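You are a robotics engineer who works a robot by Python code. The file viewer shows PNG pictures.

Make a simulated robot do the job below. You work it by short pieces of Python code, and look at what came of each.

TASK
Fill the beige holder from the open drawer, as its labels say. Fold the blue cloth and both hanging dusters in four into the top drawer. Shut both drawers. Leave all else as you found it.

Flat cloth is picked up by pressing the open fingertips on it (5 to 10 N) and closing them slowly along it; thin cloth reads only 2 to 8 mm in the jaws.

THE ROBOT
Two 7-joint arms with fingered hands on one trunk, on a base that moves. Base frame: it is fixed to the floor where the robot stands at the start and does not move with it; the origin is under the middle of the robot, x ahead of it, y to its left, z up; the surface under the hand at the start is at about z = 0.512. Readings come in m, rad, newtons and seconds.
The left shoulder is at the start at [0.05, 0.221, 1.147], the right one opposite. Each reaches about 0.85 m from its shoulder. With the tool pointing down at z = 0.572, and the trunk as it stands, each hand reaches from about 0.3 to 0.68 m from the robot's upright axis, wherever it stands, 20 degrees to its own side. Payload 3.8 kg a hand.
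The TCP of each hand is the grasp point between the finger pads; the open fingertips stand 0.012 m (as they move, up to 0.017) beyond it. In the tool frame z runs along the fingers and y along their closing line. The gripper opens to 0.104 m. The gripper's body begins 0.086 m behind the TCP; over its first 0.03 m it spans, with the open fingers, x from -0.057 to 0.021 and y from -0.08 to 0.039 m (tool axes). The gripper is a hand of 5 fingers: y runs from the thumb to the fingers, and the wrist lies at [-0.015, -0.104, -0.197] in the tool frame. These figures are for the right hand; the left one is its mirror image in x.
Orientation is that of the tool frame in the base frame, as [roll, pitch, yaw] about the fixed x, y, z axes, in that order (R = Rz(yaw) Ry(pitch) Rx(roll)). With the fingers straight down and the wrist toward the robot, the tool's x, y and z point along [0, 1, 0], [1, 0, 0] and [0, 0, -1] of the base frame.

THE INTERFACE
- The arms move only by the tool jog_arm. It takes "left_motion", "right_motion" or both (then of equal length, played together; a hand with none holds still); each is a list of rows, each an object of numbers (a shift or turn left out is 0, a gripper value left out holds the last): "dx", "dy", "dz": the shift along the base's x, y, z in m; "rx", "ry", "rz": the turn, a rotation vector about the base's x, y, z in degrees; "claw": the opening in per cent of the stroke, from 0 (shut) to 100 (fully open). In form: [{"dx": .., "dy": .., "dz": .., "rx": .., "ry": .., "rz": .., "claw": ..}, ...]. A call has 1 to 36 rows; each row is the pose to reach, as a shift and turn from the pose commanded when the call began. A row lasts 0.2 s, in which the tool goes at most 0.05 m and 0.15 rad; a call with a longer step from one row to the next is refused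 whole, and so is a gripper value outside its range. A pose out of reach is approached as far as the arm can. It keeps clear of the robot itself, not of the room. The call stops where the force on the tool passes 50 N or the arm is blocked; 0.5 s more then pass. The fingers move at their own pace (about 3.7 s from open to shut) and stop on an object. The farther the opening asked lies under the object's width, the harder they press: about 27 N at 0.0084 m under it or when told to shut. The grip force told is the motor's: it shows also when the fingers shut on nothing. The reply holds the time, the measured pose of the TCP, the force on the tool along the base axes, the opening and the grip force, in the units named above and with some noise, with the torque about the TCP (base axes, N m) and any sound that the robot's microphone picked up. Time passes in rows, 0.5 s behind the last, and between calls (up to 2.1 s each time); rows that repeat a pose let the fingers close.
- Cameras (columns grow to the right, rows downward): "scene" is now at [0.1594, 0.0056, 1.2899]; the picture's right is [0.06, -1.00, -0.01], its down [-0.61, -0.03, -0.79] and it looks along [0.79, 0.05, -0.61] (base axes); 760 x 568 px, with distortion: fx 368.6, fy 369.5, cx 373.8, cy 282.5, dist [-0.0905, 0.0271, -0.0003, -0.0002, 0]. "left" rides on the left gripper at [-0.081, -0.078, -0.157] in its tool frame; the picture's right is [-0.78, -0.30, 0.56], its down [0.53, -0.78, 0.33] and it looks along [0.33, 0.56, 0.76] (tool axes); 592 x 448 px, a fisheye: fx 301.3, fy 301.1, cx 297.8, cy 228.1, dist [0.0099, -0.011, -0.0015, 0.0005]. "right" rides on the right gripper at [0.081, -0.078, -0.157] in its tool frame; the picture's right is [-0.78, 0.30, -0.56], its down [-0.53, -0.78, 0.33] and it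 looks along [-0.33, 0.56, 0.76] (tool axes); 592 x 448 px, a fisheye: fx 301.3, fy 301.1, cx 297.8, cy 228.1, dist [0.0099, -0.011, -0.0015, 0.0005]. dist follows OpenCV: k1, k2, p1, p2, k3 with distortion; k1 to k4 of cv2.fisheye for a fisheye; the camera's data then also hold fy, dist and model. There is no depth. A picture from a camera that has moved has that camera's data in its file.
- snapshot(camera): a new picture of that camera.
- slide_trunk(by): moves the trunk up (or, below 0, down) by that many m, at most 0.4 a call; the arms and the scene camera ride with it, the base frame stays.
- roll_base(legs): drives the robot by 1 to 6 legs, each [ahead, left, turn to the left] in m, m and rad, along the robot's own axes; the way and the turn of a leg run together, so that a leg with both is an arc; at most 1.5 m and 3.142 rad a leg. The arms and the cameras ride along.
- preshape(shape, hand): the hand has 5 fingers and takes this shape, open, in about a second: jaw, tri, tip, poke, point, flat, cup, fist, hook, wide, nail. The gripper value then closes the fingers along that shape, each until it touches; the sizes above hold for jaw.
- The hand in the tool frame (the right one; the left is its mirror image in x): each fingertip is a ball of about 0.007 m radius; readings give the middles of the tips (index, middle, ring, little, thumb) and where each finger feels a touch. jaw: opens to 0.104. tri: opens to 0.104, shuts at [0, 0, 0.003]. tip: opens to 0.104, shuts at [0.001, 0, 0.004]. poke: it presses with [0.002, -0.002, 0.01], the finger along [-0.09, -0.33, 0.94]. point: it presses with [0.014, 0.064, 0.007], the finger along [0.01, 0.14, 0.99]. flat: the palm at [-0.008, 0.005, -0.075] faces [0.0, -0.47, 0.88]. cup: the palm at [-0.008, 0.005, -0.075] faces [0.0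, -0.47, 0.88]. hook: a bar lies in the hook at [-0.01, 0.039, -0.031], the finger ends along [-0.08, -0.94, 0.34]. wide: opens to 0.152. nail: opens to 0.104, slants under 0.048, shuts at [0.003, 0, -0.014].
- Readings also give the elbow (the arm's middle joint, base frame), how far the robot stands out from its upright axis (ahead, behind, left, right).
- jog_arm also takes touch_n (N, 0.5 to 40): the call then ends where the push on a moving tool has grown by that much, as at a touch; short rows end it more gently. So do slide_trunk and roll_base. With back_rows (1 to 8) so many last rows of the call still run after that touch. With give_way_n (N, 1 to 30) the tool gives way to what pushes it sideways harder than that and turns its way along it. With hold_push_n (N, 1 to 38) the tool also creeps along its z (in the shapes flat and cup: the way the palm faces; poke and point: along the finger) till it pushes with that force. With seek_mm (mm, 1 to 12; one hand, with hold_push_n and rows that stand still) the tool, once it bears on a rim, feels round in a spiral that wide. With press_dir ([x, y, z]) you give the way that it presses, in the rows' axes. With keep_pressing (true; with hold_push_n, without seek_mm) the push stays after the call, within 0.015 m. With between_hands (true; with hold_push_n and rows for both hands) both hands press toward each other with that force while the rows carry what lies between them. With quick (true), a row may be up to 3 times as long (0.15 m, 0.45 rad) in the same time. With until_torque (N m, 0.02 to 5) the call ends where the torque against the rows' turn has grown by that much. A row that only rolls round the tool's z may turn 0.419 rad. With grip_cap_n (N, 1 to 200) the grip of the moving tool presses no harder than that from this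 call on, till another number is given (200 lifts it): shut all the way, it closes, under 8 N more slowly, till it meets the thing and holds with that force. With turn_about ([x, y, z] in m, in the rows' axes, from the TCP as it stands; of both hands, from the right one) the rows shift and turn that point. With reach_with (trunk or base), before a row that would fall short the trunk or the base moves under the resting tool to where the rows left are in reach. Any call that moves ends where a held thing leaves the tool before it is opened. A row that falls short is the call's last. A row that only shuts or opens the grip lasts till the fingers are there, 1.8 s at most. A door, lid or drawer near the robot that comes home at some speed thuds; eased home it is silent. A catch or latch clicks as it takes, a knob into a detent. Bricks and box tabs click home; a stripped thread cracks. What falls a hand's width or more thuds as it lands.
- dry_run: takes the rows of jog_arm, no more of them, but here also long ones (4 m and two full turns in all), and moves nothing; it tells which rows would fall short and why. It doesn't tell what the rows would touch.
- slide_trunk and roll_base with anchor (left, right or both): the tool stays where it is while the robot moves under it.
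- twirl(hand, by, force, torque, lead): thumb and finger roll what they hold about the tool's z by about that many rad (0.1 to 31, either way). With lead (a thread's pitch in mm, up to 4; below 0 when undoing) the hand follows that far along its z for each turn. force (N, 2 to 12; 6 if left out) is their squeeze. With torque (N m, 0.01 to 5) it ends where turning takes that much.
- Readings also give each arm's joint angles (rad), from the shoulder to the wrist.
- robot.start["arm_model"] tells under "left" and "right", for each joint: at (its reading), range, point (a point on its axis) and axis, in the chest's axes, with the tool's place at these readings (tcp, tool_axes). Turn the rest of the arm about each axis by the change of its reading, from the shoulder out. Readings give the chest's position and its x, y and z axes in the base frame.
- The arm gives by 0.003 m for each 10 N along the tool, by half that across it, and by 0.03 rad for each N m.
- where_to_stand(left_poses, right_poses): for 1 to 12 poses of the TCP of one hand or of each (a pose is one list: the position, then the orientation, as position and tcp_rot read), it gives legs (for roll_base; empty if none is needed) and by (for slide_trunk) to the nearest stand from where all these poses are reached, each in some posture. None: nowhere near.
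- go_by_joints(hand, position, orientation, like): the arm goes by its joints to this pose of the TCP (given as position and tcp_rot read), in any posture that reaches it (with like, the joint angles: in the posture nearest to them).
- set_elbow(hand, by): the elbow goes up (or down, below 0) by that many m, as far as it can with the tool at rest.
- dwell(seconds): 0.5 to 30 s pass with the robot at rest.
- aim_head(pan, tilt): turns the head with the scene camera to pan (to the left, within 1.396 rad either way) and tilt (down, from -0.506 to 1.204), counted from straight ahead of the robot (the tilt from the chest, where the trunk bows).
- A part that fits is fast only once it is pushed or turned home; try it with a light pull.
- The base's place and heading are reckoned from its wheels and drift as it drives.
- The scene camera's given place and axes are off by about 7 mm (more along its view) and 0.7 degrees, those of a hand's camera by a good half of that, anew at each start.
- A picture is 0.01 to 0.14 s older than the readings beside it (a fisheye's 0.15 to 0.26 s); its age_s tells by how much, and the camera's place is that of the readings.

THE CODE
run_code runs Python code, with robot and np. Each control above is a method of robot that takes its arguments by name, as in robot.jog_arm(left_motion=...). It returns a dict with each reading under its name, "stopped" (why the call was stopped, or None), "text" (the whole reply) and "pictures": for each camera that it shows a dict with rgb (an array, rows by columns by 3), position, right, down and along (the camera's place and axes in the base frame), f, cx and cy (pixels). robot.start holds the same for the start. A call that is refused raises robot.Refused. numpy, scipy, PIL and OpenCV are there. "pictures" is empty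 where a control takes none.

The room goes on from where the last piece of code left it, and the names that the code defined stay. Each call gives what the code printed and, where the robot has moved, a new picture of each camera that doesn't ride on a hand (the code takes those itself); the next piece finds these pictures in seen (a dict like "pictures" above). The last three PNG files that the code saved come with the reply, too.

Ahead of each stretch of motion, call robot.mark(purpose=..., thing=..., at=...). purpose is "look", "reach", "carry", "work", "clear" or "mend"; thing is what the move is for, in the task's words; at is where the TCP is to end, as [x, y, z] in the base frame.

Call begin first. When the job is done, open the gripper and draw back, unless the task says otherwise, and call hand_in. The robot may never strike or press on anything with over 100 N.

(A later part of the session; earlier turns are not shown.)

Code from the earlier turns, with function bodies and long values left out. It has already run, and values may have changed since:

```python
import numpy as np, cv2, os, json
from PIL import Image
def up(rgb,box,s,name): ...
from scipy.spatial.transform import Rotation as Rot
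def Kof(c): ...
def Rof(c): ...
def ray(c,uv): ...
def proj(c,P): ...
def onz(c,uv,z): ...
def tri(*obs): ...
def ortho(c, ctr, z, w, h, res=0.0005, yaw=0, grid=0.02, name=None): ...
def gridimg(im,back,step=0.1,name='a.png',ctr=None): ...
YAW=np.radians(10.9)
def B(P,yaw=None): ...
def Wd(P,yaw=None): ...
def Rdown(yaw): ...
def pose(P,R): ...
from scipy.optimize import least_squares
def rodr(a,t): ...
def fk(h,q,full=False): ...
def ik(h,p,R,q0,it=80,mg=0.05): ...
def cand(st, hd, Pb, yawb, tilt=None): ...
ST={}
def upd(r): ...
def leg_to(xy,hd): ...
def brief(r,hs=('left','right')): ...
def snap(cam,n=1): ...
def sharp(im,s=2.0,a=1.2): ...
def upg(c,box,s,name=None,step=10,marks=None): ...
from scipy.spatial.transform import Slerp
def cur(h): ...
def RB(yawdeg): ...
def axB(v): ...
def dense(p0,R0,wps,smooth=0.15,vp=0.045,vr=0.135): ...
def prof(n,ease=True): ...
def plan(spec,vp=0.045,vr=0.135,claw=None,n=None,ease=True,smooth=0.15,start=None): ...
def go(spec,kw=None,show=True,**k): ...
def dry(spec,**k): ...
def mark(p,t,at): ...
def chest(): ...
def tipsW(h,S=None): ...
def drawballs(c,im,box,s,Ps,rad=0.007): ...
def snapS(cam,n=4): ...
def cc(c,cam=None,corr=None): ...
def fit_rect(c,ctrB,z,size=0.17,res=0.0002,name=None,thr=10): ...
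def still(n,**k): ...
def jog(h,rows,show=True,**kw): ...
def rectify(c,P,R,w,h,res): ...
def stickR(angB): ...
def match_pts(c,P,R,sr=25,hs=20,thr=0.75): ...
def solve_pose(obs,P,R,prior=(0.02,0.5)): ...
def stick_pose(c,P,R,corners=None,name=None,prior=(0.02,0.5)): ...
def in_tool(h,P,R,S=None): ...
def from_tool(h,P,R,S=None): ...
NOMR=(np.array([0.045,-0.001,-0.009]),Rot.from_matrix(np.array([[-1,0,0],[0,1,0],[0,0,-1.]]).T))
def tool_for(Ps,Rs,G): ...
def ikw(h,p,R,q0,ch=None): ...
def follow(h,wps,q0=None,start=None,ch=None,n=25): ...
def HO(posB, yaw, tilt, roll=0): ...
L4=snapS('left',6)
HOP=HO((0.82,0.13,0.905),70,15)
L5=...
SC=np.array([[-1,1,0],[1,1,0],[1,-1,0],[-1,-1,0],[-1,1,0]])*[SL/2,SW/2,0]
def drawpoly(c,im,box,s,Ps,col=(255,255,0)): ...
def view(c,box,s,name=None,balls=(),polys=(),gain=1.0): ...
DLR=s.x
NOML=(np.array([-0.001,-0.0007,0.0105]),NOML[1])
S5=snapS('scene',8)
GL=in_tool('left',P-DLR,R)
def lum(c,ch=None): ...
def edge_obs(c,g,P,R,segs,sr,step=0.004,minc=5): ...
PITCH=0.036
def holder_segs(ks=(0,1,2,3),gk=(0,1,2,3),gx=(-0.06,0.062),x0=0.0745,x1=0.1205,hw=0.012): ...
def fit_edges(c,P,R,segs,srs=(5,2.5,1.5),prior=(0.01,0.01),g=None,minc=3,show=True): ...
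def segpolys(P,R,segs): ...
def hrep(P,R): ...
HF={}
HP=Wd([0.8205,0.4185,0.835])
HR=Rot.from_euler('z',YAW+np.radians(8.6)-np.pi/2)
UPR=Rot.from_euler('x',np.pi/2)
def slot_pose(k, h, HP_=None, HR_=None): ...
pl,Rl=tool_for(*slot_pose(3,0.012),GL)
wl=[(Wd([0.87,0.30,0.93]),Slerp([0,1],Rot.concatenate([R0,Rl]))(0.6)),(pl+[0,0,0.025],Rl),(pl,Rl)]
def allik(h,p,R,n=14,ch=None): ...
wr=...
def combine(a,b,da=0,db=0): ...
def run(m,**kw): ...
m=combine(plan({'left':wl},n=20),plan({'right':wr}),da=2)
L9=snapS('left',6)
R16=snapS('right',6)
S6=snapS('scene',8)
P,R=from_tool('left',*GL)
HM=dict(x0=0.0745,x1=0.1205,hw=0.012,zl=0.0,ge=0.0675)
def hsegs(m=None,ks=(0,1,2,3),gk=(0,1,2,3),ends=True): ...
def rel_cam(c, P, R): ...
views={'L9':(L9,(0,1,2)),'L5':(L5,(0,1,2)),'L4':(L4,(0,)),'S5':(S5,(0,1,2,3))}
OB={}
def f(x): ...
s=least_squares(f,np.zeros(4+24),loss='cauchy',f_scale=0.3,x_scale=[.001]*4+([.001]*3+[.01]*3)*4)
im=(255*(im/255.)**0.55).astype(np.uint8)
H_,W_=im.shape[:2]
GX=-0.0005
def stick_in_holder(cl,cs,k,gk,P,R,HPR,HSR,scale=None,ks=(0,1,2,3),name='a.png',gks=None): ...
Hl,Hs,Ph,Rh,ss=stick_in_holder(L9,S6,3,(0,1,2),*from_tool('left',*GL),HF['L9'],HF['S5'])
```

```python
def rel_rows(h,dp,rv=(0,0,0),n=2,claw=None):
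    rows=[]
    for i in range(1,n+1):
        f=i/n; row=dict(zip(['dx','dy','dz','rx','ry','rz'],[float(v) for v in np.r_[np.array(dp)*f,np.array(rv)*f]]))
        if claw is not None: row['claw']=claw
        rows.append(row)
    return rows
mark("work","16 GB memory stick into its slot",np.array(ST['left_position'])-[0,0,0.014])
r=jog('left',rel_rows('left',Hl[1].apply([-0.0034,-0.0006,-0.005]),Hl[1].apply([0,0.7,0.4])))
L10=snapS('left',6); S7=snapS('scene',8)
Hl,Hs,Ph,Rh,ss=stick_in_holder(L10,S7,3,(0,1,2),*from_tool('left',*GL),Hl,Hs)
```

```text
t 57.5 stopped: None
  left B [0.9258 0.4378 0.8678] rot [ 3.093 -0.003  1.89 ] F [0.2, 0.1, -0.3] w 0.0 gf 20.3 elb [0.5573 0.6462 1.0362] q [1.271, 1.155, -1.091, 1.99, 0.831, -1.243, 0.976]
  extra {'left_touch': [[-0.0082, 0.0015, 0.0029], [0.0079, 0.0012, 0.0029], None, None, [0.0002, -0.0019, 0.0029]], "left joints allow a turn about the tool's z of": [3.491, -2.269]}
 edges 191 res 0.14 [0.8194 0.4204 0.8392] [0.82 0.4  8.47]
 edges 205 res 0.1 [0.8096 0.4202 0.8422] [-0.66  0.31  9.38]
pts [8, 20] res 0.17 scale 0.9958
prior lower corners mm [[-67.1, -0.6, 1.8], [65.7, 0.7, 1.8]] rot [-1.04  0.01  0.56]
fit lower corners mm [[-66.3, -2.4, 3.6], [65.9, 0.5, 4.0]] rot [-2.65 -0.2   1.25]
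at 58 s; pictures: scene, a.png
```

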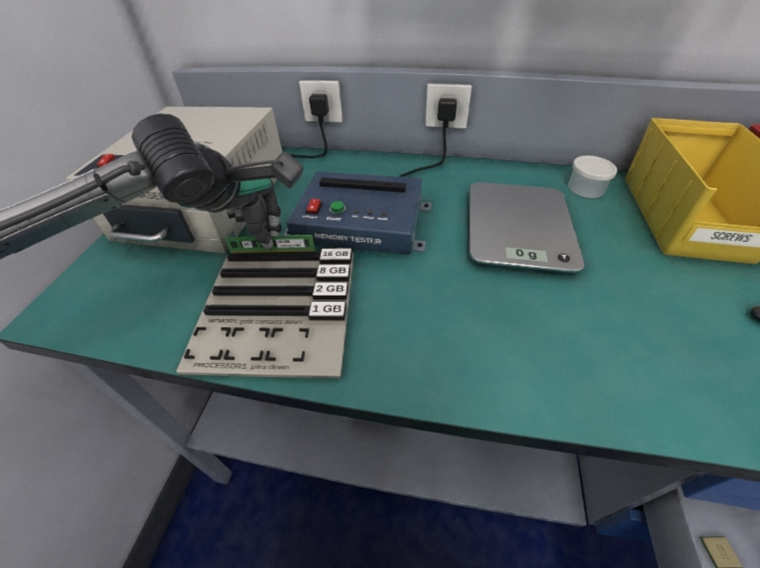

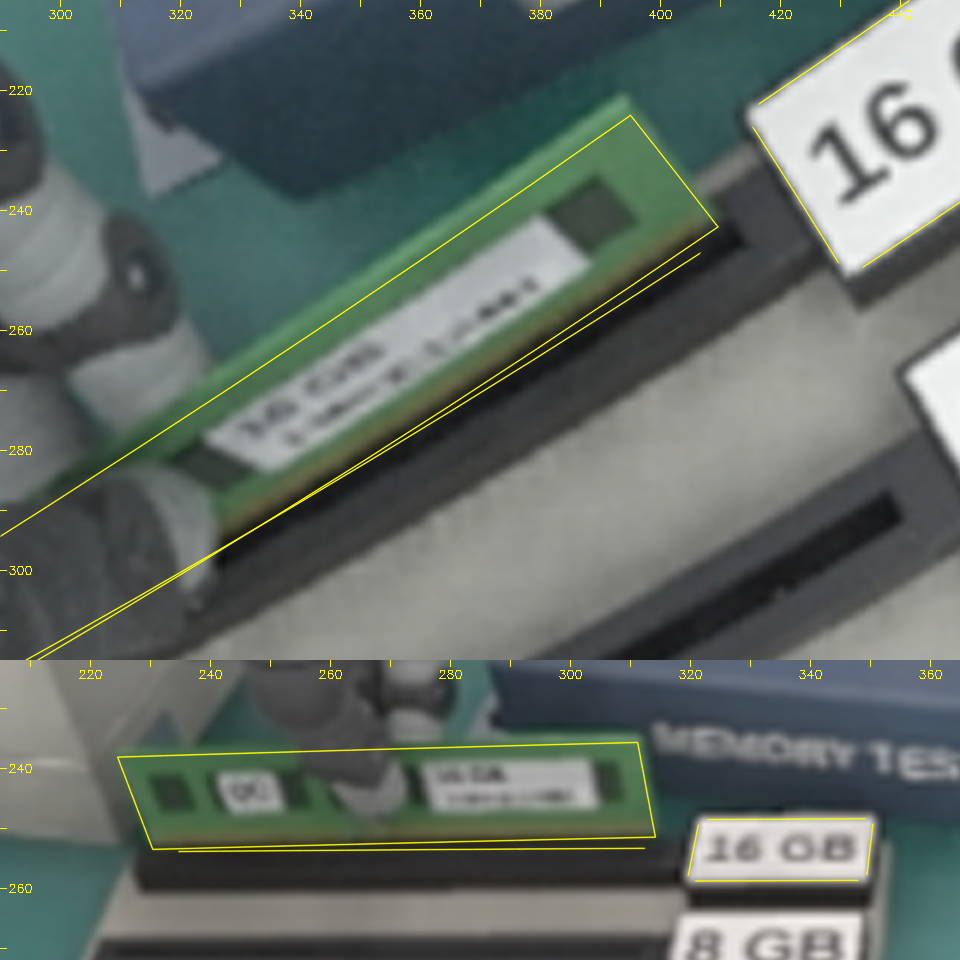

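```python
def rows_h(keys,HRr,step=0.0012,rstep=0.7):
    rows=[];prev=np.zeros(6)
    for k in keys:
        k=np.array(k,float); n=int(np.ceil(max(np.linalg.norm(k[:3]-prev[:3])/step,np.linalg.norm(k[3:]-prev[3:])/rstep,1)))
        for i in range(1,n+1):
            x=prev+(k-prev)*i/n; rows.append(dict(zip(['dx','dy','dz','rx','ry','rz'],[float(v) for v in np.r_[HRr.apply(x[:3]),HRr.apply(x[3:])]])))
        prev=k
    return rows
z0=ST['left_position'][2]
rows=rows_h([(0.0003,0,0,0,2,-1.1),(0.0003,0,-0.0045,0,2,-1.1),(0.0004,0,-0.007,0,0.1,-1.1),(0.0003,0,-0.016,0,0.1,-1.1)],HR)
r=jog('left',rows,touch_n=3); print(len(rows),'sank',z0-r['left_position'][2],r['left_torque'])
L11=snapS('left',6); S8=snapS('scene',8)
Hl,Hs,Ph,Rh,ss=stick_in_holder(L11,S8,3,(0,1,2),*from_tool('left',*GL),Hl,Hs)
```

```text
t 62.0 stopped: stopped in row 19 (left hand): the force on the tool changed by as much as was asked; the commanded pose now lies on the row's line, as far along as the tool got
  left B [0.9256 0.4386 0.8537] rot [ 3.095 -0.009  1.87 ] F [0.0, -0.4, 1.3] w 0.0 gf 19.7 elb [0.5553 0.6467 1.0321] q [1.243, 1.155, -1.1, 1.981, 0.812, -1.206, 0.962]
  extra {'left_touch': [[-0.0088, 0.0013, 0.0033], [0.0084, 0.0017, 0.0028], None, None, [0.0001, -0.0014, 0.0022]], "left joints allow a turn about the tool's z of": [3.491, -2.269], 'stopped in row 19 (left hand)': "the force on the tool changed by as much as was asked; the commanded pose now lies on the row's line, as far along as the tool got"}
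19 sank 0.014100000000000001 [-0.05, 0.06, -0.03]
 edges 186 res 0.14 [0.8189 0.4207 0.8392] [0.86 0.29 8.58]
 edges 205 res 0.19 [0.8094 0.4204 0.8423] [-0.62  0.28  9.34]
pts [7, 15] res 0.2 scale 0.985
prior lower corners mm [[-67.3, 1.0, -11.9], [65.5, -0.6, -12.9]] rot [-1.18  0.46 -0.71]
fit lower corners mm [[-65.2, -4.1, -8.6], [65.5, -1.0, -10.2]] rot [-5.76  0.63  1.37]
at 62 s; pictures: scene, a.png
```

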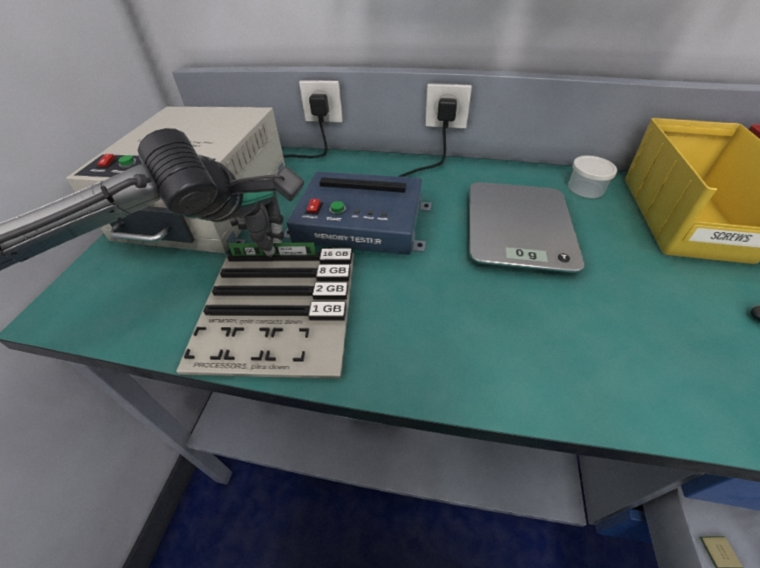

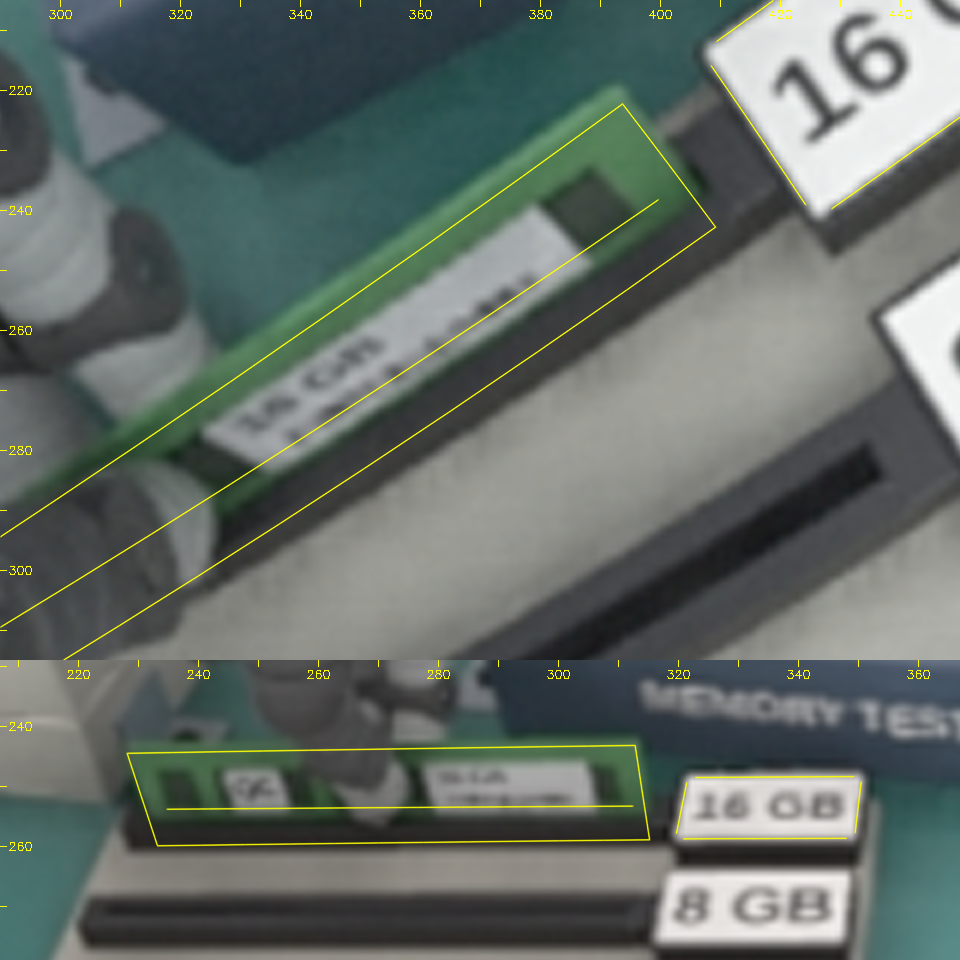

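```python
mark("clear","16 GB memory stick",np.array(ST['left_position'])+[0,0,0.05])
p0,R0=cur('left')
Ps,Rs=HOP; plw,Rlw=tool_for(Ps,Rs,NOML); plw=plw+0.04*Rs.apply([0,1,0])
wl=[(p0+[0,0,0.05],R0),(Wd([0.87,0.30,0.94]),Slerp([0,1],Rot.concatenate([R0,Rlw]))(0.4)),(plw,Rlw)]
rows=[dict(dx=0.0,claw=14)]+plan({'left':wl},claw={'left':16})['left_motion']
for x in rows[5:]: x['claw']=24
print(follow('left',wl)[1:4]); r=jog('left',rows)
S9=snapS('scene',6); view(S9,(190,200,370,330),5,'b.png',gain=1.3)
c=cc(R16); ZS=0.5135
SP={}
for nm,g,an in [('8',(0.6395,-0.4355),180),('2',(0.596,-0.543),3),('1',(0.76,-0.531),180)]:
    ctr,ang,_=fit_rect(c,g,ZS); ang=ang+180*round((an-ang)/180); SP[nm]=(ctr,ang)
    P,R=stick_pose(c,Wd(ctr),stickR(ang)); print(nm,B(P),np.degrees((Rot.from_euler('z',-YAW)*R).as_euler('xyz')))
im,bk=ortho(c,Wd([0.63,-0.44]),ZS,0.36,0.48,res=0.0004,yaw=YAW); Image.fromarray(im).save('a.png')
```

```text
(np.float64(1.3246824559684513e-05), np.float64(0.22741768808133145), np.float64(0.9647886345989763))
t 66.4 stopped: None
  left B [0.8366 0.1756 0.917 ] rot [-1.833 -0.003  2.981] F [-0.2, -0.2, -0.9] w 0.0259 gf 0.0 elb [0.6435 0.5389 0.964 ] q [1.162, 0.611, -0.834, 1.691, 1.679, -1.606, 2.145]
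  extra {"left joints allow a turn about the tool's z of": [4.363, -1.571]}
ctr [ 0.6399 -0.4332  0.5135] size [0.1318, 0.0307] ang 179.59
pts 24 res 0.08
8 [ 0.6402 -0.4342  0.5107] [  0.8657  -0.2596 179.7075]
ctr [ 0.5937 -0.5427  0.5135] size [0.1328, 0.0319] ang 1.97
pts 24 res 0.26
2 [ 0.5931 -0.5467  0.5105] [-0.6565  0.1697  1.8121]
ctr [ 0.7578 -0.534   0.5135] size [0.1307, 0.0308] ang 178.52
pts 23 res 0.14
1 [ 0.7609 -0.5367  0.5106] [  1.4701  -0.4183 178.3537]
at 66 s; pictures: scene, b.png, a.png
```

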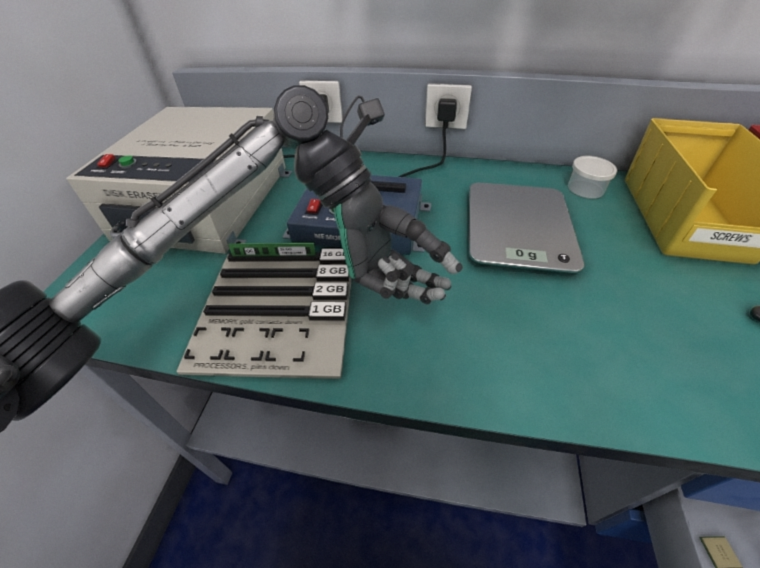

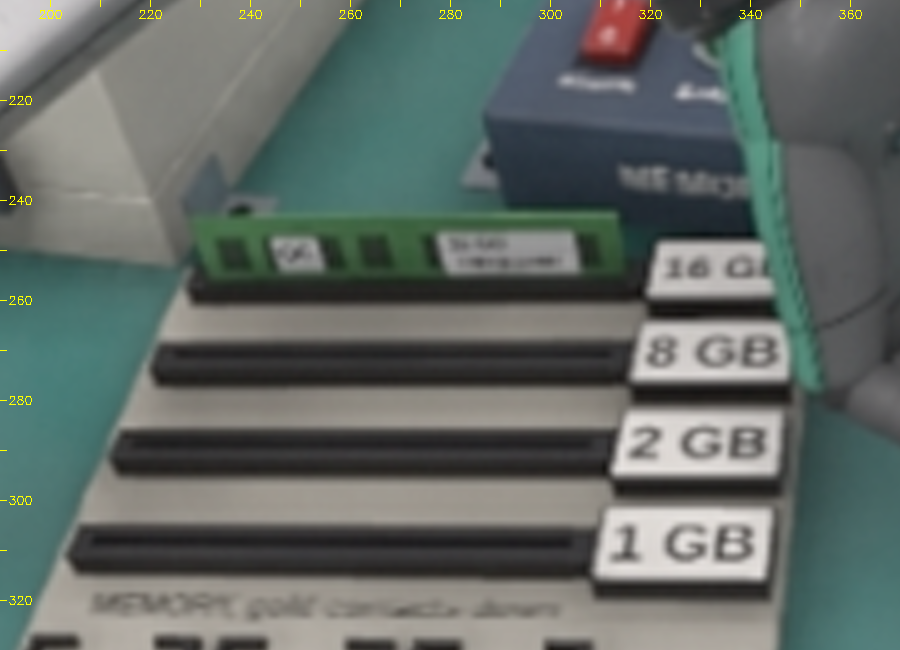

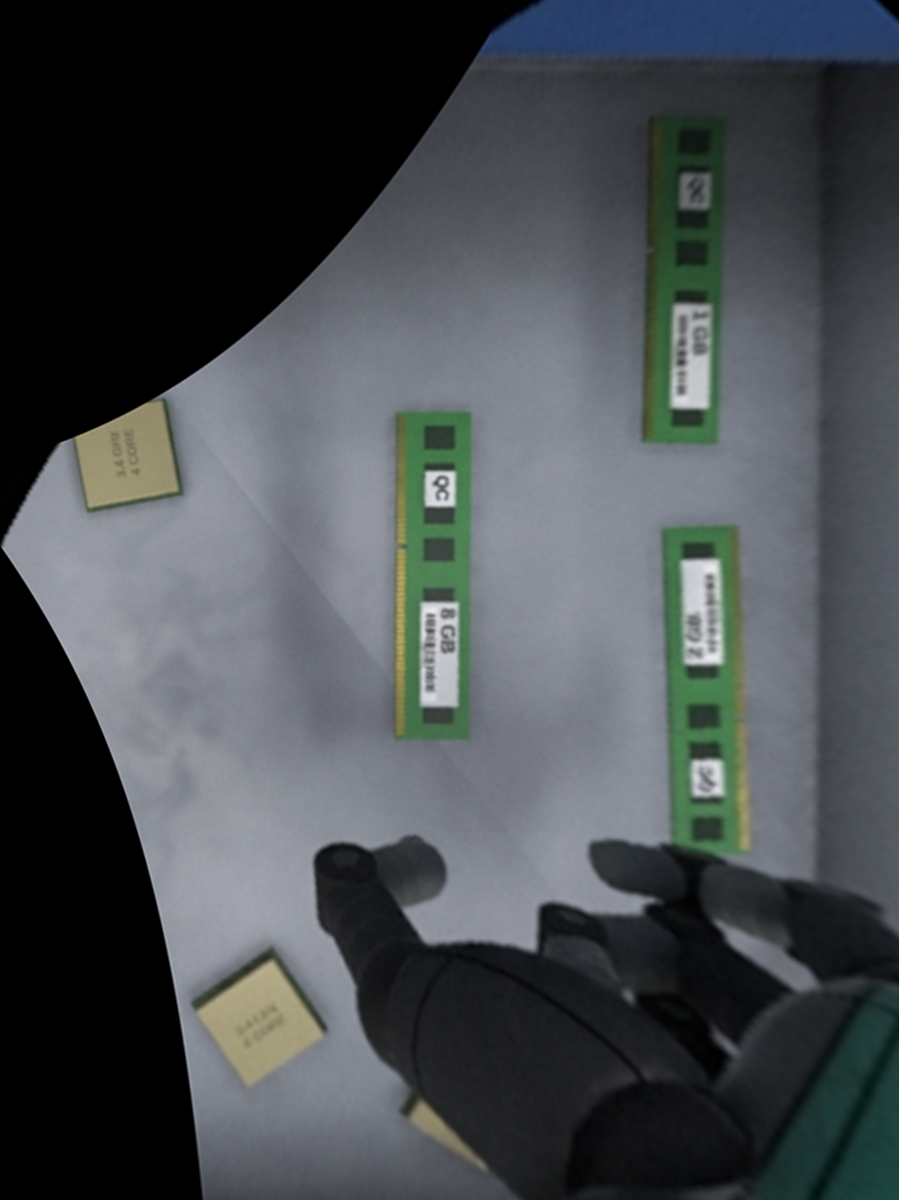

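```python
mark("reach","8 GB memory stick",Wd([0.591,-0.435,0.503]))
r=go({'right':[(Wd([0.56,-0.435,0.522]),RB(-90.3)),(Wd([0.591,-0.435,0.507]),RB(-90.3))]},vp=0.009,claw={'right':40},kw=dict(touch_n=4))
R17=snapS('right',3); c=cc(R17)
P,R=stick_pose(c,Wd([0.640,-0.434,0.511]),stickR(179.7)); g=in_tool('right',P,R); print(B(P),g[0],np.degrees((g[1]*NOMR[1].inv()).as_rotvec()),r['right_fingertips'][0],r['right_fingertips'][4])
view(c,(100,130,400,380),3.5,'a.png');
```

```text
t 69.7 stopped: None
  right B [ 0.5906 -0.4351  0.5069] rot [3.14  0.002 0.189] F [-0.3, 0.1, 0.0] w 0.0427 gf 0.1 elb [ 0.3392 -0.1377  0.8261] q [-0.202, 0.236, 0.606, 1.47, -0.204, -0.955, 1.223]
  extra {"right joints allow a turn about the tool's z of": [1.92, -2.443]}
pts 24 res 0.15
[ 0.6409 -0.4346  0.5117] [ 0.0503 -0.0005 -0.0049] [-1.5566 -0.0767  0.0099] [0.001, 0.0281, -0.0147] [0.0016, -0.0297, -0.0148]
at 70 s; pictures: scene, a.png
```

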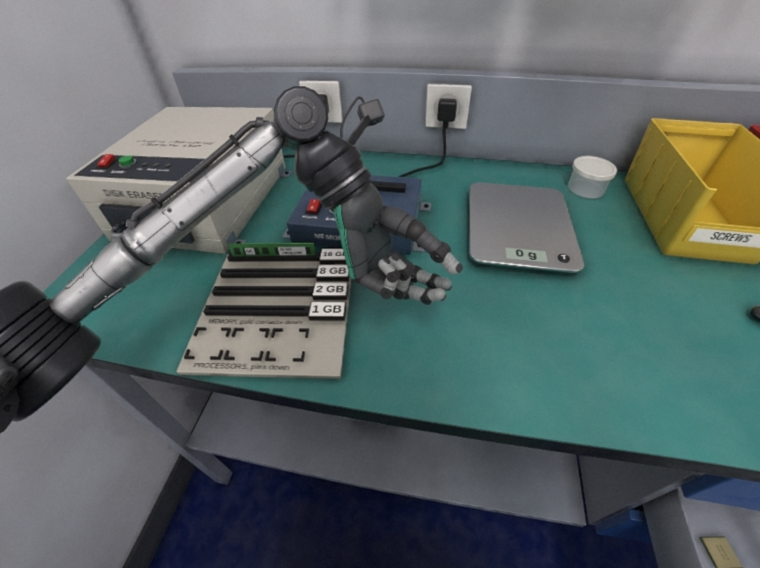

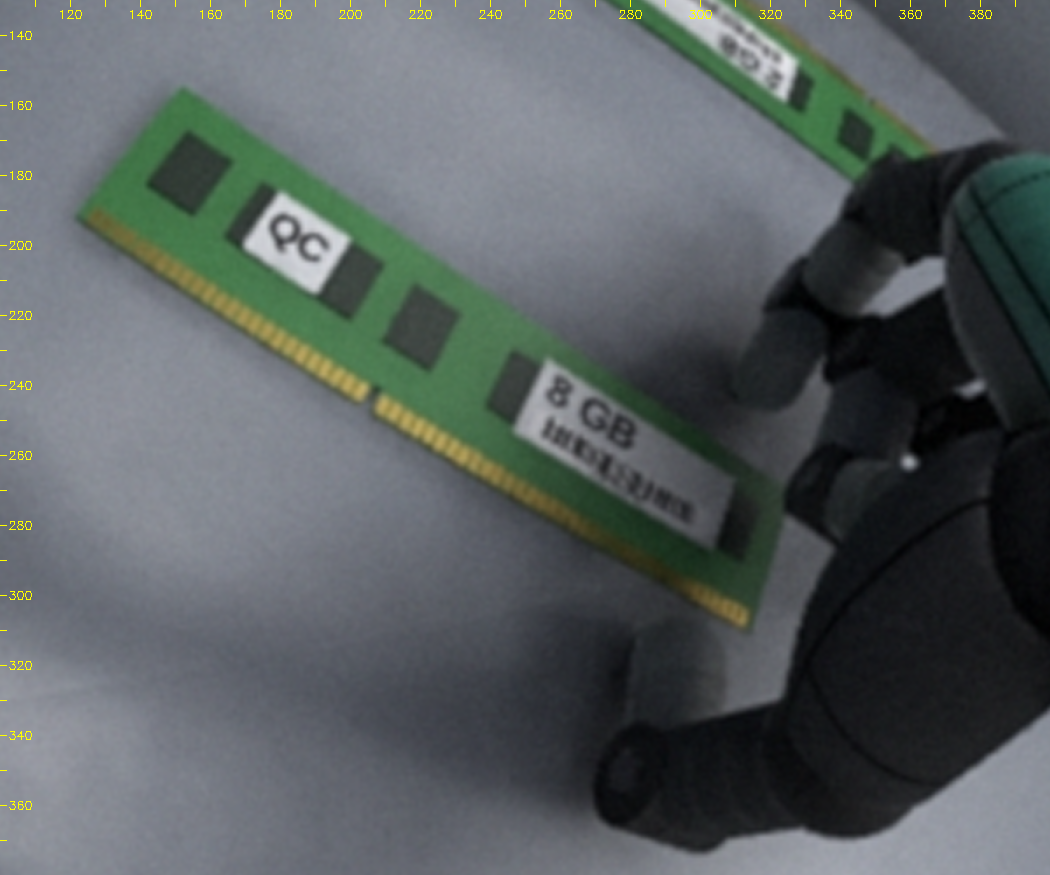

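```python
def nail_press(dp=(0,0,0),n=11,h='right'):
    rows=rel_rows(h,dp,n=1); rows+=[dict(rows[-1]) for _ in range(n-1)]
    r=jog(h,rows,hold_push_n=3)
    if r[h+'_wrist_force'][2]-F0<2.0 and not r.get(h+'_touch'):
        print('not down yet'); r=jog(h,still(6),hold_push_n=3)
    return r
F0=ST['right_wrist_force'][2]
r=nail_press(Wd([0.005,0,-0.002]))
if r.get('right_touch'):
    r=jog('right',still(2,claw=0),hold_push_n=3,grip_cap_n=5); print(r['right_fingertips'][0],r['right_fingertips'][4])
```

```text
t 72.2 stopped: None
  right B [ 0.5961 -0.4357  0.5046] rot [3.134 0.    0.187] F [0.3, -1.0, 3.0] w 0.0414 gf 0.0 elb [ 0.3441 -0.1374  0.825 ] q [-0.183, 0.237, 0.599, 1.449, -0.22, -0.949, 1.232]
  extra {'left_mean force': [-0.36, -0.01, -0.81], 'right_mean force': [0.17, -0.83, 3.16], 'right_touch': [[0.0046, 0.0245, -0.0058], None, None, None, None], "right joints allow a turn about the tool's z of": [1.745, -2.443]}
t 74.1 stopped: None
  right B [ 0.5956 -0.4344  0.5044] rot [3.138 0.002 0.188] F [-0.6, 1.3, 3.5] w 0.0231 gf 4.9 elb [ 0.3441 -0.1374  0.825 ] q [-0.183, 0.237, 0.599, 1.45, -0.215, -0.953, 1.227]
  extra {'left_mean force': [-0.61, -0.07, -0.82], 'right_mean force': [-0.68, 1.1, 3.61], 'right_touch': [[-0.0004, 0.013, -0.0079], None, None, None, [0.0038, -0.0165, -0.0079]], "right joints allow a turn about the tool's z of": [1.745, -2.443]}
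[0.0036, 0.0181, -0.0139] [0.0022, -0.021, -0.015]
at 74 s; pictures: scene
```

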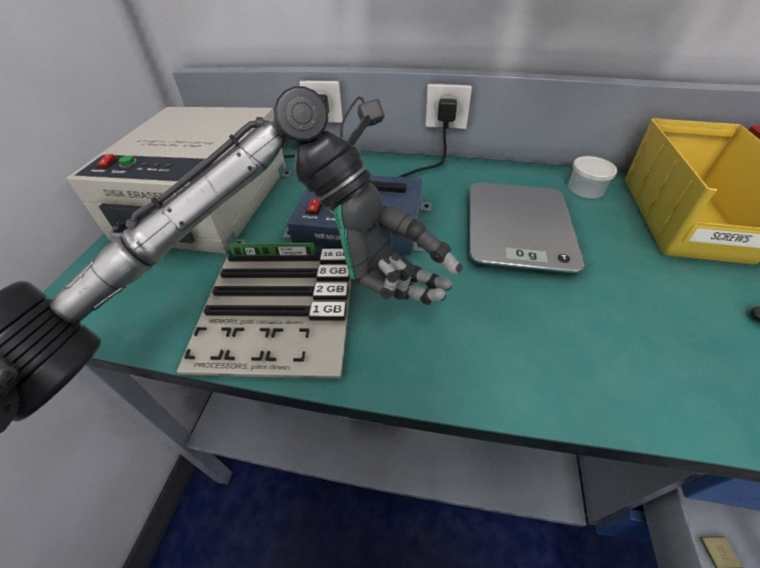

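```python
mark("carry","8 GB memory stick",Wd([0.555,-0.435,0.535]))
rows=[dict(zip(['dx','dy','dz'],map(float,Wd(v)))) for v in [(0,0,0.003),(-0.004,0,0.006),(-0.014,0,0.008),(-0.028,0,0.013),(-0.038,0,0.021),(-0.042,0,0.03)]]
r=jog('right',rows)
R18=snapS('right',3); c=cc(R18)
P,R=stick_pose(c,*from_tool('right',*NOMR)); GR=in_tool('right',P,R); print(B(P),GR[0],np.degrees((GR[1]*NOMR[1].inv()).as_rotvec()))
view(c,(100,130,400,380),3,'a.png');
def to_handover(pre):
    Ps,Rs=HOP; pr,Rr=tool_for(Ps,Rs,GR); return pre+[(Wd([0.60,-0.39,0.875]),RB(-8)),(Wd([0.76,-0.26,0.915]),RB(18)),(pr,Rr)]
wr=to_handover([(Wd([0.555,-0.43,0.68]),RB(-62))])
print(follow('right',wr,n=40)[:4]); dry({'right':wr},vp=0.04,vr=0.125)
```

```text
t 75.8 stopped: None
  right B [ 0.5533 -0.4351  0.5331] rot [3.138 0.002 0.187] F [0.2, 0.2, -0.1] w 0.0225 gf 4.9 elb [ 0.2979 -0.1347  0.843 ] q [-0.356, 0.225, 0.644, 1.627, -0.119, -0.983, 1.211]
  extra {'right_touch': [[-0.0015, 0.0128, -0.0085], None, None, None, [0.0042, -0.0155, -0.0088]], "right joints allow a turn about the tool's z of": [2.618, -6.283]}
pts 24 res 0.22
[ 0.5978 -0.434   0.5427] [ 0.0445 -0.0012 -0.0097] [-2.0032  3.0311  1.7852]
(array([-1.1019,  2.1996,  1.1941,  1.9611,  1.9731, -0.5233, -0.4891]), np.float64(0.0001756566821644302), np.float64(0.050000000000000044), np.float64(0.8422571805501172))
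28 rows: every row is in reach
right fingertips at the last pose, as now bent (base frame): [[0.824, 0.295, 0.915], [0.83, 0.264, 0.954], [0.844, 0.257, 0.961], [0.856, 0.254, 0.967], [0.82, 0.257, 0.909]]
at 76 s; pictures: scene, a.png
```

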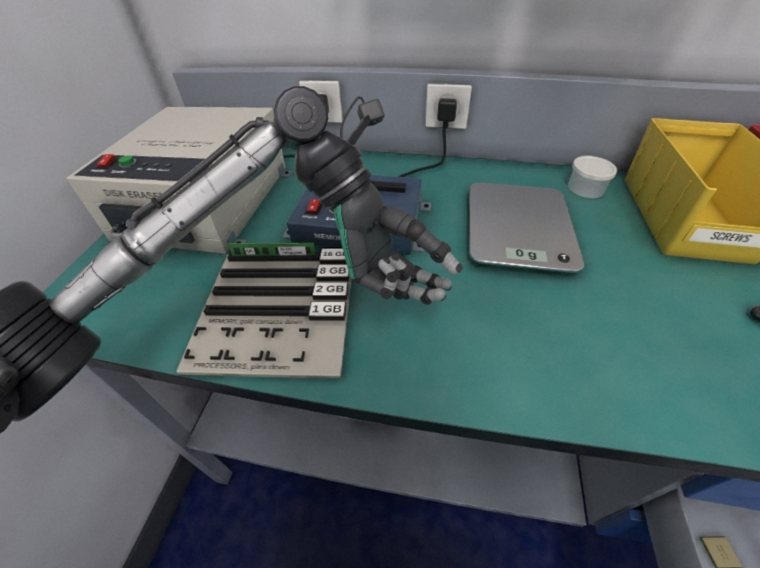

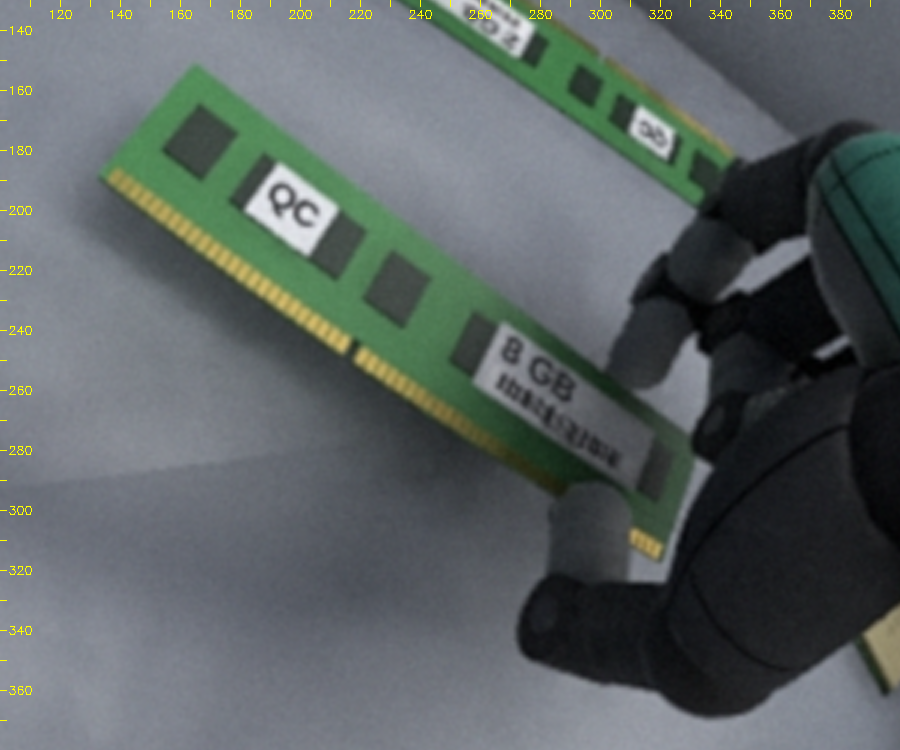

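```python
mark("carry","8 GB memory stick, to the left hand",wr[-1][0])
r=go({'right':wr},vp=0.04,vr=0.125)
def ho_check(name='a.png'):
    global GR,P,R,Lc,Rc
    Lc=snapS('left',3); Rc=snapS('right',3)
    P,R=stick_pose(cc(Rc),*from_tool('right',*GR)); GR=in_tool('right',P,R); g=in_tool('left',P-DLR,R)
    print('in right',GR[0],'in left',g[0],np.degrees((g[1]*NOML[1].inv()).as_rotvec()))
    tl=tipsW('left')[[0,1,4]]
    a=view(cc(Lc),(270,210,450,340),4,None,tl,[P-DLR+R.apply(SC)],1.4); b=view(cc(Rc),(170,140,350,270),4,None,tl+DLR,[P+R.apply(SC)],1.4)
    Image.fromarray(np.hstack([a,b])).save(name)
ho_check()
```

```text
t 81.8 stopped: None
  right B [0.8645 0.1188 0.8979] rot [2.92  0.053 2.999] F [-1.0, -1.4, -1.2] w 0.0225 gf 5.3 elb [ 0.6204 -0.264   1.1579] q [-0.965, 2.246, 1.031, 1.955, 2.117, -0.452, -0.571]
  extra {'right_touch': [[-0.002, 0.0128, -0.0077], None, None, None, [0.0025, -0.0158, -0.0077]], "right joints allow a turn about the tool's z of": [0.175, -1.222]}
pts 24 res 0.15
in right [ 0.0431  0.0003 -0.0093] in left [-0.0041 -0.0037  0.0449] [0.7203 0.5678 0.7588]
at 82 s; pictures: scene, a.png
```

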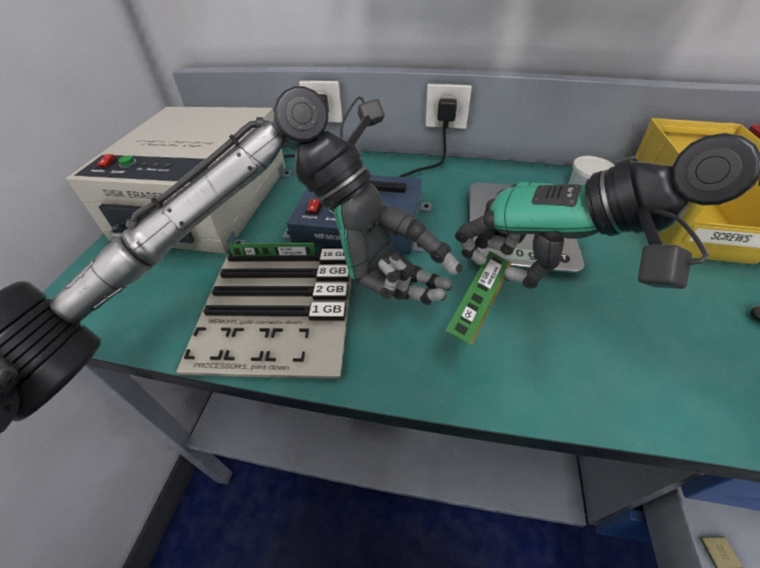

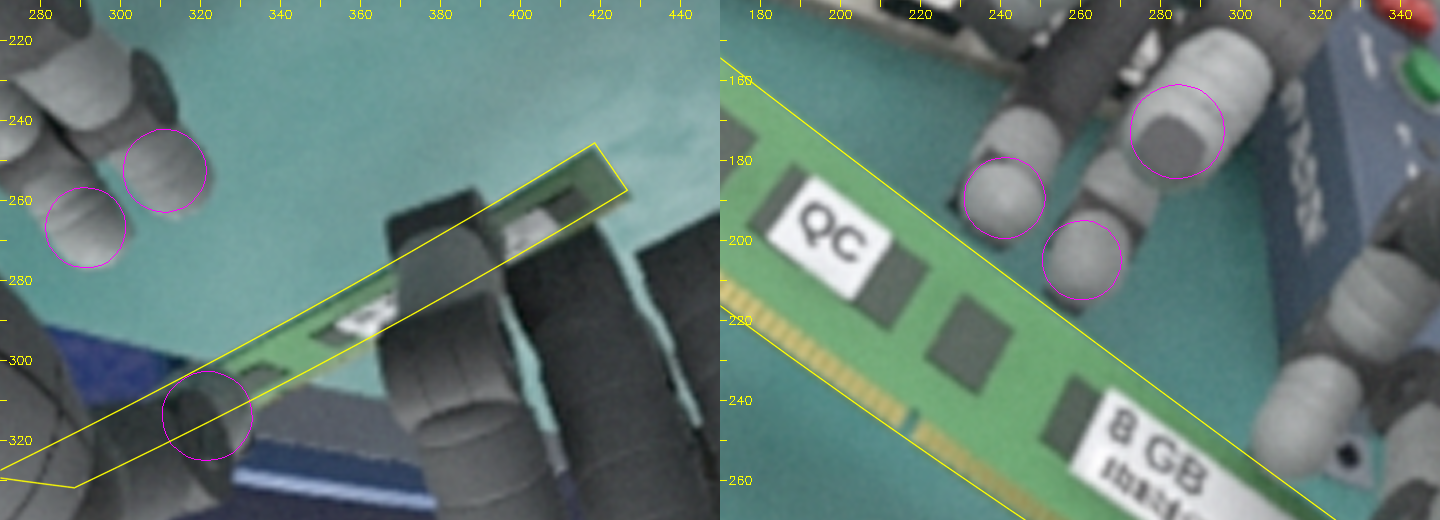

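```python
def take_over(what,dy=0.0005):
    global GL,P,R,Lc,Rc
    pl,Rl=tool_for(P-DLR,R,(NOML[0]+[0,dy,0],NOML[1]))
    mark("reach",what,pl)
    rows=plan({'left':[(pl,Rl)]},vp=0.015,claw={'left':16})['left_motion']; rows+=[dict(rows[-1]),dict(rows[-1],claw=0)]
    r=jog('left',rows,grip_cap_n=20)
    if sum(t is not None for t in r.get('left_touch',[]))<3: print('NO GRIP'); return
    mark("clear",what,ST['right_position'])
    r=jog('right',still(1,claw=41),show=False); print(r['left_touch'])
    Lc=snapS('left',3); Rc=snapS('right',3)
    P,R=stick_pose(cc(Rc),P,R); GL=in_tool('left',P-DLR,R); print('stick in left tool',GL[0],np.degrees((GL[1]*NOML[1].inv()).as_rotvec()))
    view(cc(Lc),(270,200,440,330),4,'a.png',[],[P-DLR+R.apply(SC)],1.4)
take_over("8 GB memory stick")
def Rtilt(yaw,pitch,roll):  # bench frame: pitch = top leans toward -u, roll = top leans toward +v
    return Rot.from_rotvec(axB([1,0,0])*np.radians(-roll))*Rot.from_rotvec(axB([0,1,0])*np.radians(-pitch))*RB(yaw)
POKE=np.array([0.002,-0.002,0.003])
HANDPTS=np.array([[-0.058,0.035,-0.045],[-0.058,-0.02,-0.045],[-0.058,0.041,-0.09],[-0.058,0.02,-0.129],[0.023,0.041,-0.09],[0.023,0.02,-0.129],[0.01,-0.055,-0.04],[0.112,-0.085,-0.172],[0.085,-0.073,-0.192],[-0.015,-0.104,-0.197]])
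for yaw,pitch,roll in [(0,20,20),(-15,25,20),(-30,25,15),(-30,20,25),(-45,25,15)]:
    Rt=Rtilt(yaw,pitch,roll); p=Wd([0.705,-0.535,0.521])-Rt.apply(POKE); H=B(p+Rt.apply(HANDPTS))
    q,e,m,z,pts=follow('right',[(Wd([0.76,-0.26,0.93]),RB(18)),(Wd([0.60,-0.40,0.88]),RB(-5)),(Wd([0.58,-0.50,0.60]),Rt),(p,Rt)],n=30)
    print(yaw,pitch,roll,round(e,4),round(m,2),q.round(2),'elbow',pts[3].round(2),'finger',B(Rt.apply([-0.09,-0.33,0.94])).round(2)); print(H.round(3).tolist())
```

```text
t 83.9 stopped: None
  left B [0.8279 0.1428 0.9112] rot [-1.822  0.007  2.969] F [-0.3, -0.5, -1.2] w 0.0007 gf 19.9 elb [0.6497 0.5235 0.957 ] q [1.154, 0.55, -0.864, 1.703, 1.639, -1.566, 2.182]
  extra {'left_mean force': [-0.56, -0.09, -1.08], 'left_touch': [[-0.008, 0.0019, 0.0037], [0.0094, 0.0022, 0.0026], None, None, [-0.0002, -0.002, 0.0019]], 'right_mean force': [-0.9, -1.56, -0.93], 'right_touch': [[-0.0009, 0.0123, -0.0075], None, None, None, [0.0017, -0.0156, -0.0077]], "left joints allow a turn about the tool's z of": [4.538, -1.571]}
[[-0.0092, 0.0018, 0.0045], [0.0105, 0.0014, 0.0031], None, None, [0.0007, -0.0016, 0.0026]]
pts 22 res 0.16
stick in left tool [-0.0002 -0.0012  0.0108] [ 1.9715  0.5818 -0.2722]
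0 20 20 0.0014 0.16 [ 0.39  0.71  0.99  0.19  1.62 -0.88 -2.42] elbow [ 0.48 -0.26  0.89] finger [ 0.01 -0.43 -0.91]
[[0.723, -0.572, 0.596], [0.672, -0.578, 0.578], [0.714, -0.556, 0.637], [0.681, -0.546, 0.665], [0.714, -0.48, 0.61], [0.681, -0.47, 0.637], [0.64, -0.52, 0.539], [0.567, -0.385, 0.611], [0.572, -0.403, 0.642], [0.541, -0.499, 0.671]]
-15 25 20 0.0015 0.16 [ 0.37  0.66  1.16  0.19  1.73 -0.87 -2.42] elbow [ 0.47 -0.25  0.88] finger [ 0.09 -0.34 -0.94]
[[0.703, -0.581, 0.593], [0.655, -0.575, 0.567], [0.689, -0.567, 0.634], [0.654, -0.553, 0.657], [0.708, -0.491, 0.616], [0.673, -0.477, 0.639], [0.642, -0.509, 0.531], [0.584, -0.368, 0.606], [0.58, -0.389, 0.635], [0.527, -0.479, 0.647]]
-30 25 15 0.0002 0.19 [ 0.3   0.49  1.18  0.51  1.68 -0.72 -1.99] elbow [ 0.46 -0.21  0.85] finger [ 0.1  -0.17 -0.98]
[[0.687, -0.592, 0.582], [0.643, -0.57, 0.556], [0.672, -0.583, 0.624], [0.639, -0.566, 0.648], [0.709, -0.511, 0.623], [0.676, -0.494, 0.647], [0.649, -0.497, 0.533], [0.616, -0.364, 0.632], [0.604, -0.388, 0.656], [0.533, -0.464, 0.647]]
-30 20 25 0.0002 0.19 [ 0.26  0.35  1.14  0.73  1.7  -0.57 -2.11] elbow [ 0.45 -0.18  0.83] finger [ 0.01 -0.34 -0.94]
[[0.691, -0.58, 0.592], [0.646, -0.561, 0.566], [0.68, -0.564, 0.633], [0.65, -0.541, 0.657], [0.718, -0.494, 0.616], [0.688, -0.472, 0.64], [0.651, -0.494, 0.531], [0.629, -0.344, 0.607], [0.62, -0.363, 0.635], [0.546, -0.437, 0.646]]
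-45 25 15 0.0002 0.19 [ 0.28  0.35  1.18  0.71  1.65 -0.53 -1.72] elbow [ 0.46 -0.18  0.83] finger [ 0.13 -0.09 -0.99]
[[0.67, -0.592, 0.574], [0.635, -0.558, 0.548], [0.655, -0.585, 0.616], [0.625, -0.563, 0.641], [0.707, -0.523, 0.625], [0.677, -0.501, 0.649], [0.658, -0.487, 0.534], [0.648, -0.36, 0.647], [0.63, -0.383, 0.667], [0.544, -0.439, 0.646]]
at 85 s; pictures: scene, a.png
```

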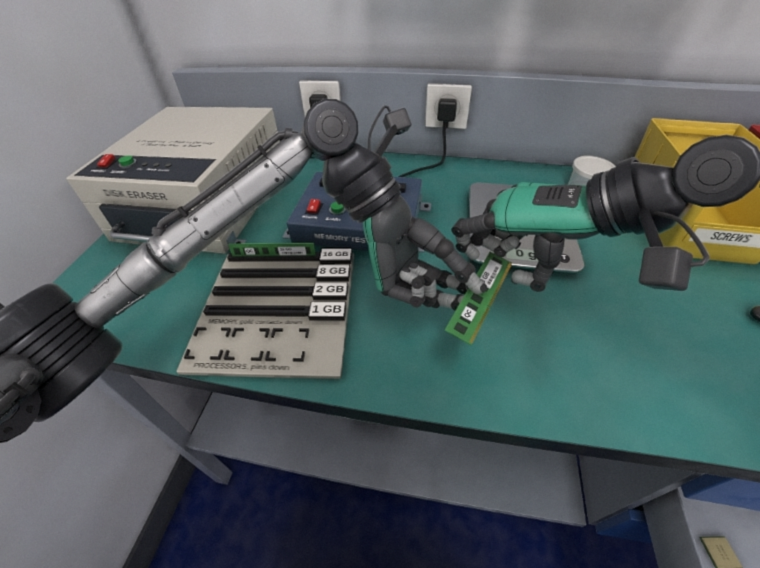

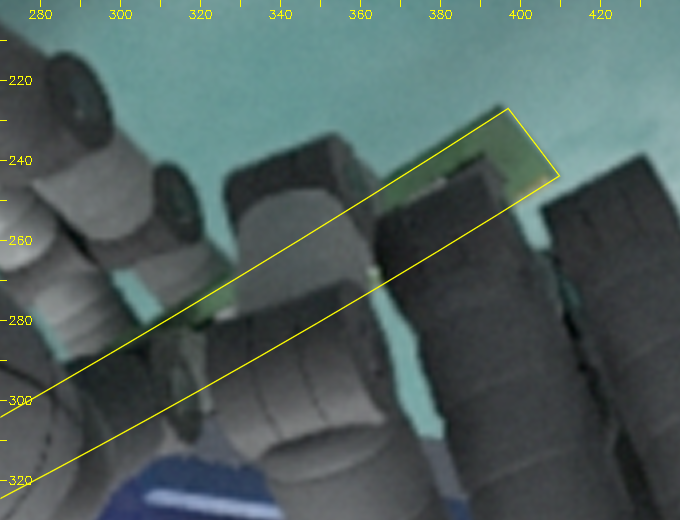

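```python
HP=np.array(Wd([0.8192,0.4205,0.8392])); HR=Rot.from_euler('z',YAW+np.radians(8.5)-np.pi/2); HLAST=Hl
def left_to_slot(k,h=0.005):
    Ps,Rs=slot_pose(k,h); Ps=Ps+HR.apply([-0.0012,-0.0004,-0.001]); pl,Rl=tool_for(Ps,Rs,GL); p0,R0=cur('left')
    mid=Wd([min(0.87,B(pl)[0]+0.01),0.30,0.93])
    return [(mid,Slerp([0,1],Rot.concatenate([R0,Rl]))(0.6)),(pl+[0,0,0.03],Rl),(pl,Rl)]
def right_off(tail):
    pr,Rr=cur('right'); return [(pr+0.03*R.apply([0,0,1]),Rr),(Wd([0.76,-0.26,0.93]),RB(18)),(Wd([0.60,-0.40,0.88]),RB(-5))]+tail
RD=Rtilt(-22,20,28)
wl=left_to_slot(2); wr=right_off([(Wd([0.59,-0.49,0.66]),Rtilt(-20,14,20)),(Wd([0.59,-0.515,0.575]),RD)])
print(follow('left',wl)[1:4],follow('right',wr,n=40)[:4])
m=combine(plan({'left':wl},n=19),plan({'right':wr}),da=2)
t=robot.dry_run(**m)['text']; print(t[:60])
if t.startswith('every'):
    mark("carry","8 GB memory stick",wl[-1][0]); r=run(m)
    Lc=snapS('left',6); Sc=snapS('scene',8)
    Hl,Hs,Ph,Rh,ss=stick_in_holder(Lc,Sc,2,(0,1),*from_tool('left',*GL),Hl,Hs,scale=0.992)
```

```text
(np.float64(1.4338169210365384e-05), np.float64(0.2448747400642013), np.float64(0.95695462290497)) (array([-0.1464,  0.1761,  1.1464,  1.2202,  1.7343, -0.6822, -1.9422]), np.float64(0.00018888192326242645), np.float64(0.1851234153954261), np.float64(0.8233194188732423))
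every row is in reach
left fingertips at the last pose, as n
t 90.4 stopped: None
  left B [0.8893 0.4324 0.869 ] rot [3.108 0.012 1.907] F [-0.4, -0.6, -0.9] w 0.0 gf 19.9 elb [0.5358 0.6566 1.0399] q [1.203, 1.234, -1.037, 2.128, 0.838, -1.276, 1.049]
  right B [ 0.5899 -0.5148  0.5752] rot [2.64  0.325 1.38 ] F [0.1, -0.6, -0.9] w 0.0426 gf 0.2 elb [ 0.3436 -0.1294  0.822 ] q [-0.138, 0.171, 1.159, 1.223, 1.712, -0.693, -1.932]
  extra {'left_touch': [[-0.0091, 0.0011, 0.0041], [0.0112, 0.0011, 0.0034], None, None, [-0.0003, -0.0018, 0.0032]], "left joints allow a turn about the tool's z of": [3.665, -2.094], "right joints allow a turn about the tool's z of": [0.698, -5.585]}
 edges 174 res 0.11 [0.8196 0.42   0.8397] [0.67 0.5  8.48]
 edges 174 res 0.2 [0.8087 0.42   0.8433] [-0.46  0.31  9.34]
pts [6, 18] res 0.19 scale 0.992
prior lower corners mm [[-67.6, -1.4, 1.9], [65.2, -1.0, 3.3]] rot [-0.72 -0.61  0.17]
fit lower corners mm [[-67.4, -1.7, 3.0], [64.4, -2.2, 4.1]] rot [-2.65 -0.46 -0.22]
at 90 s; pictures: scene, a.png
```

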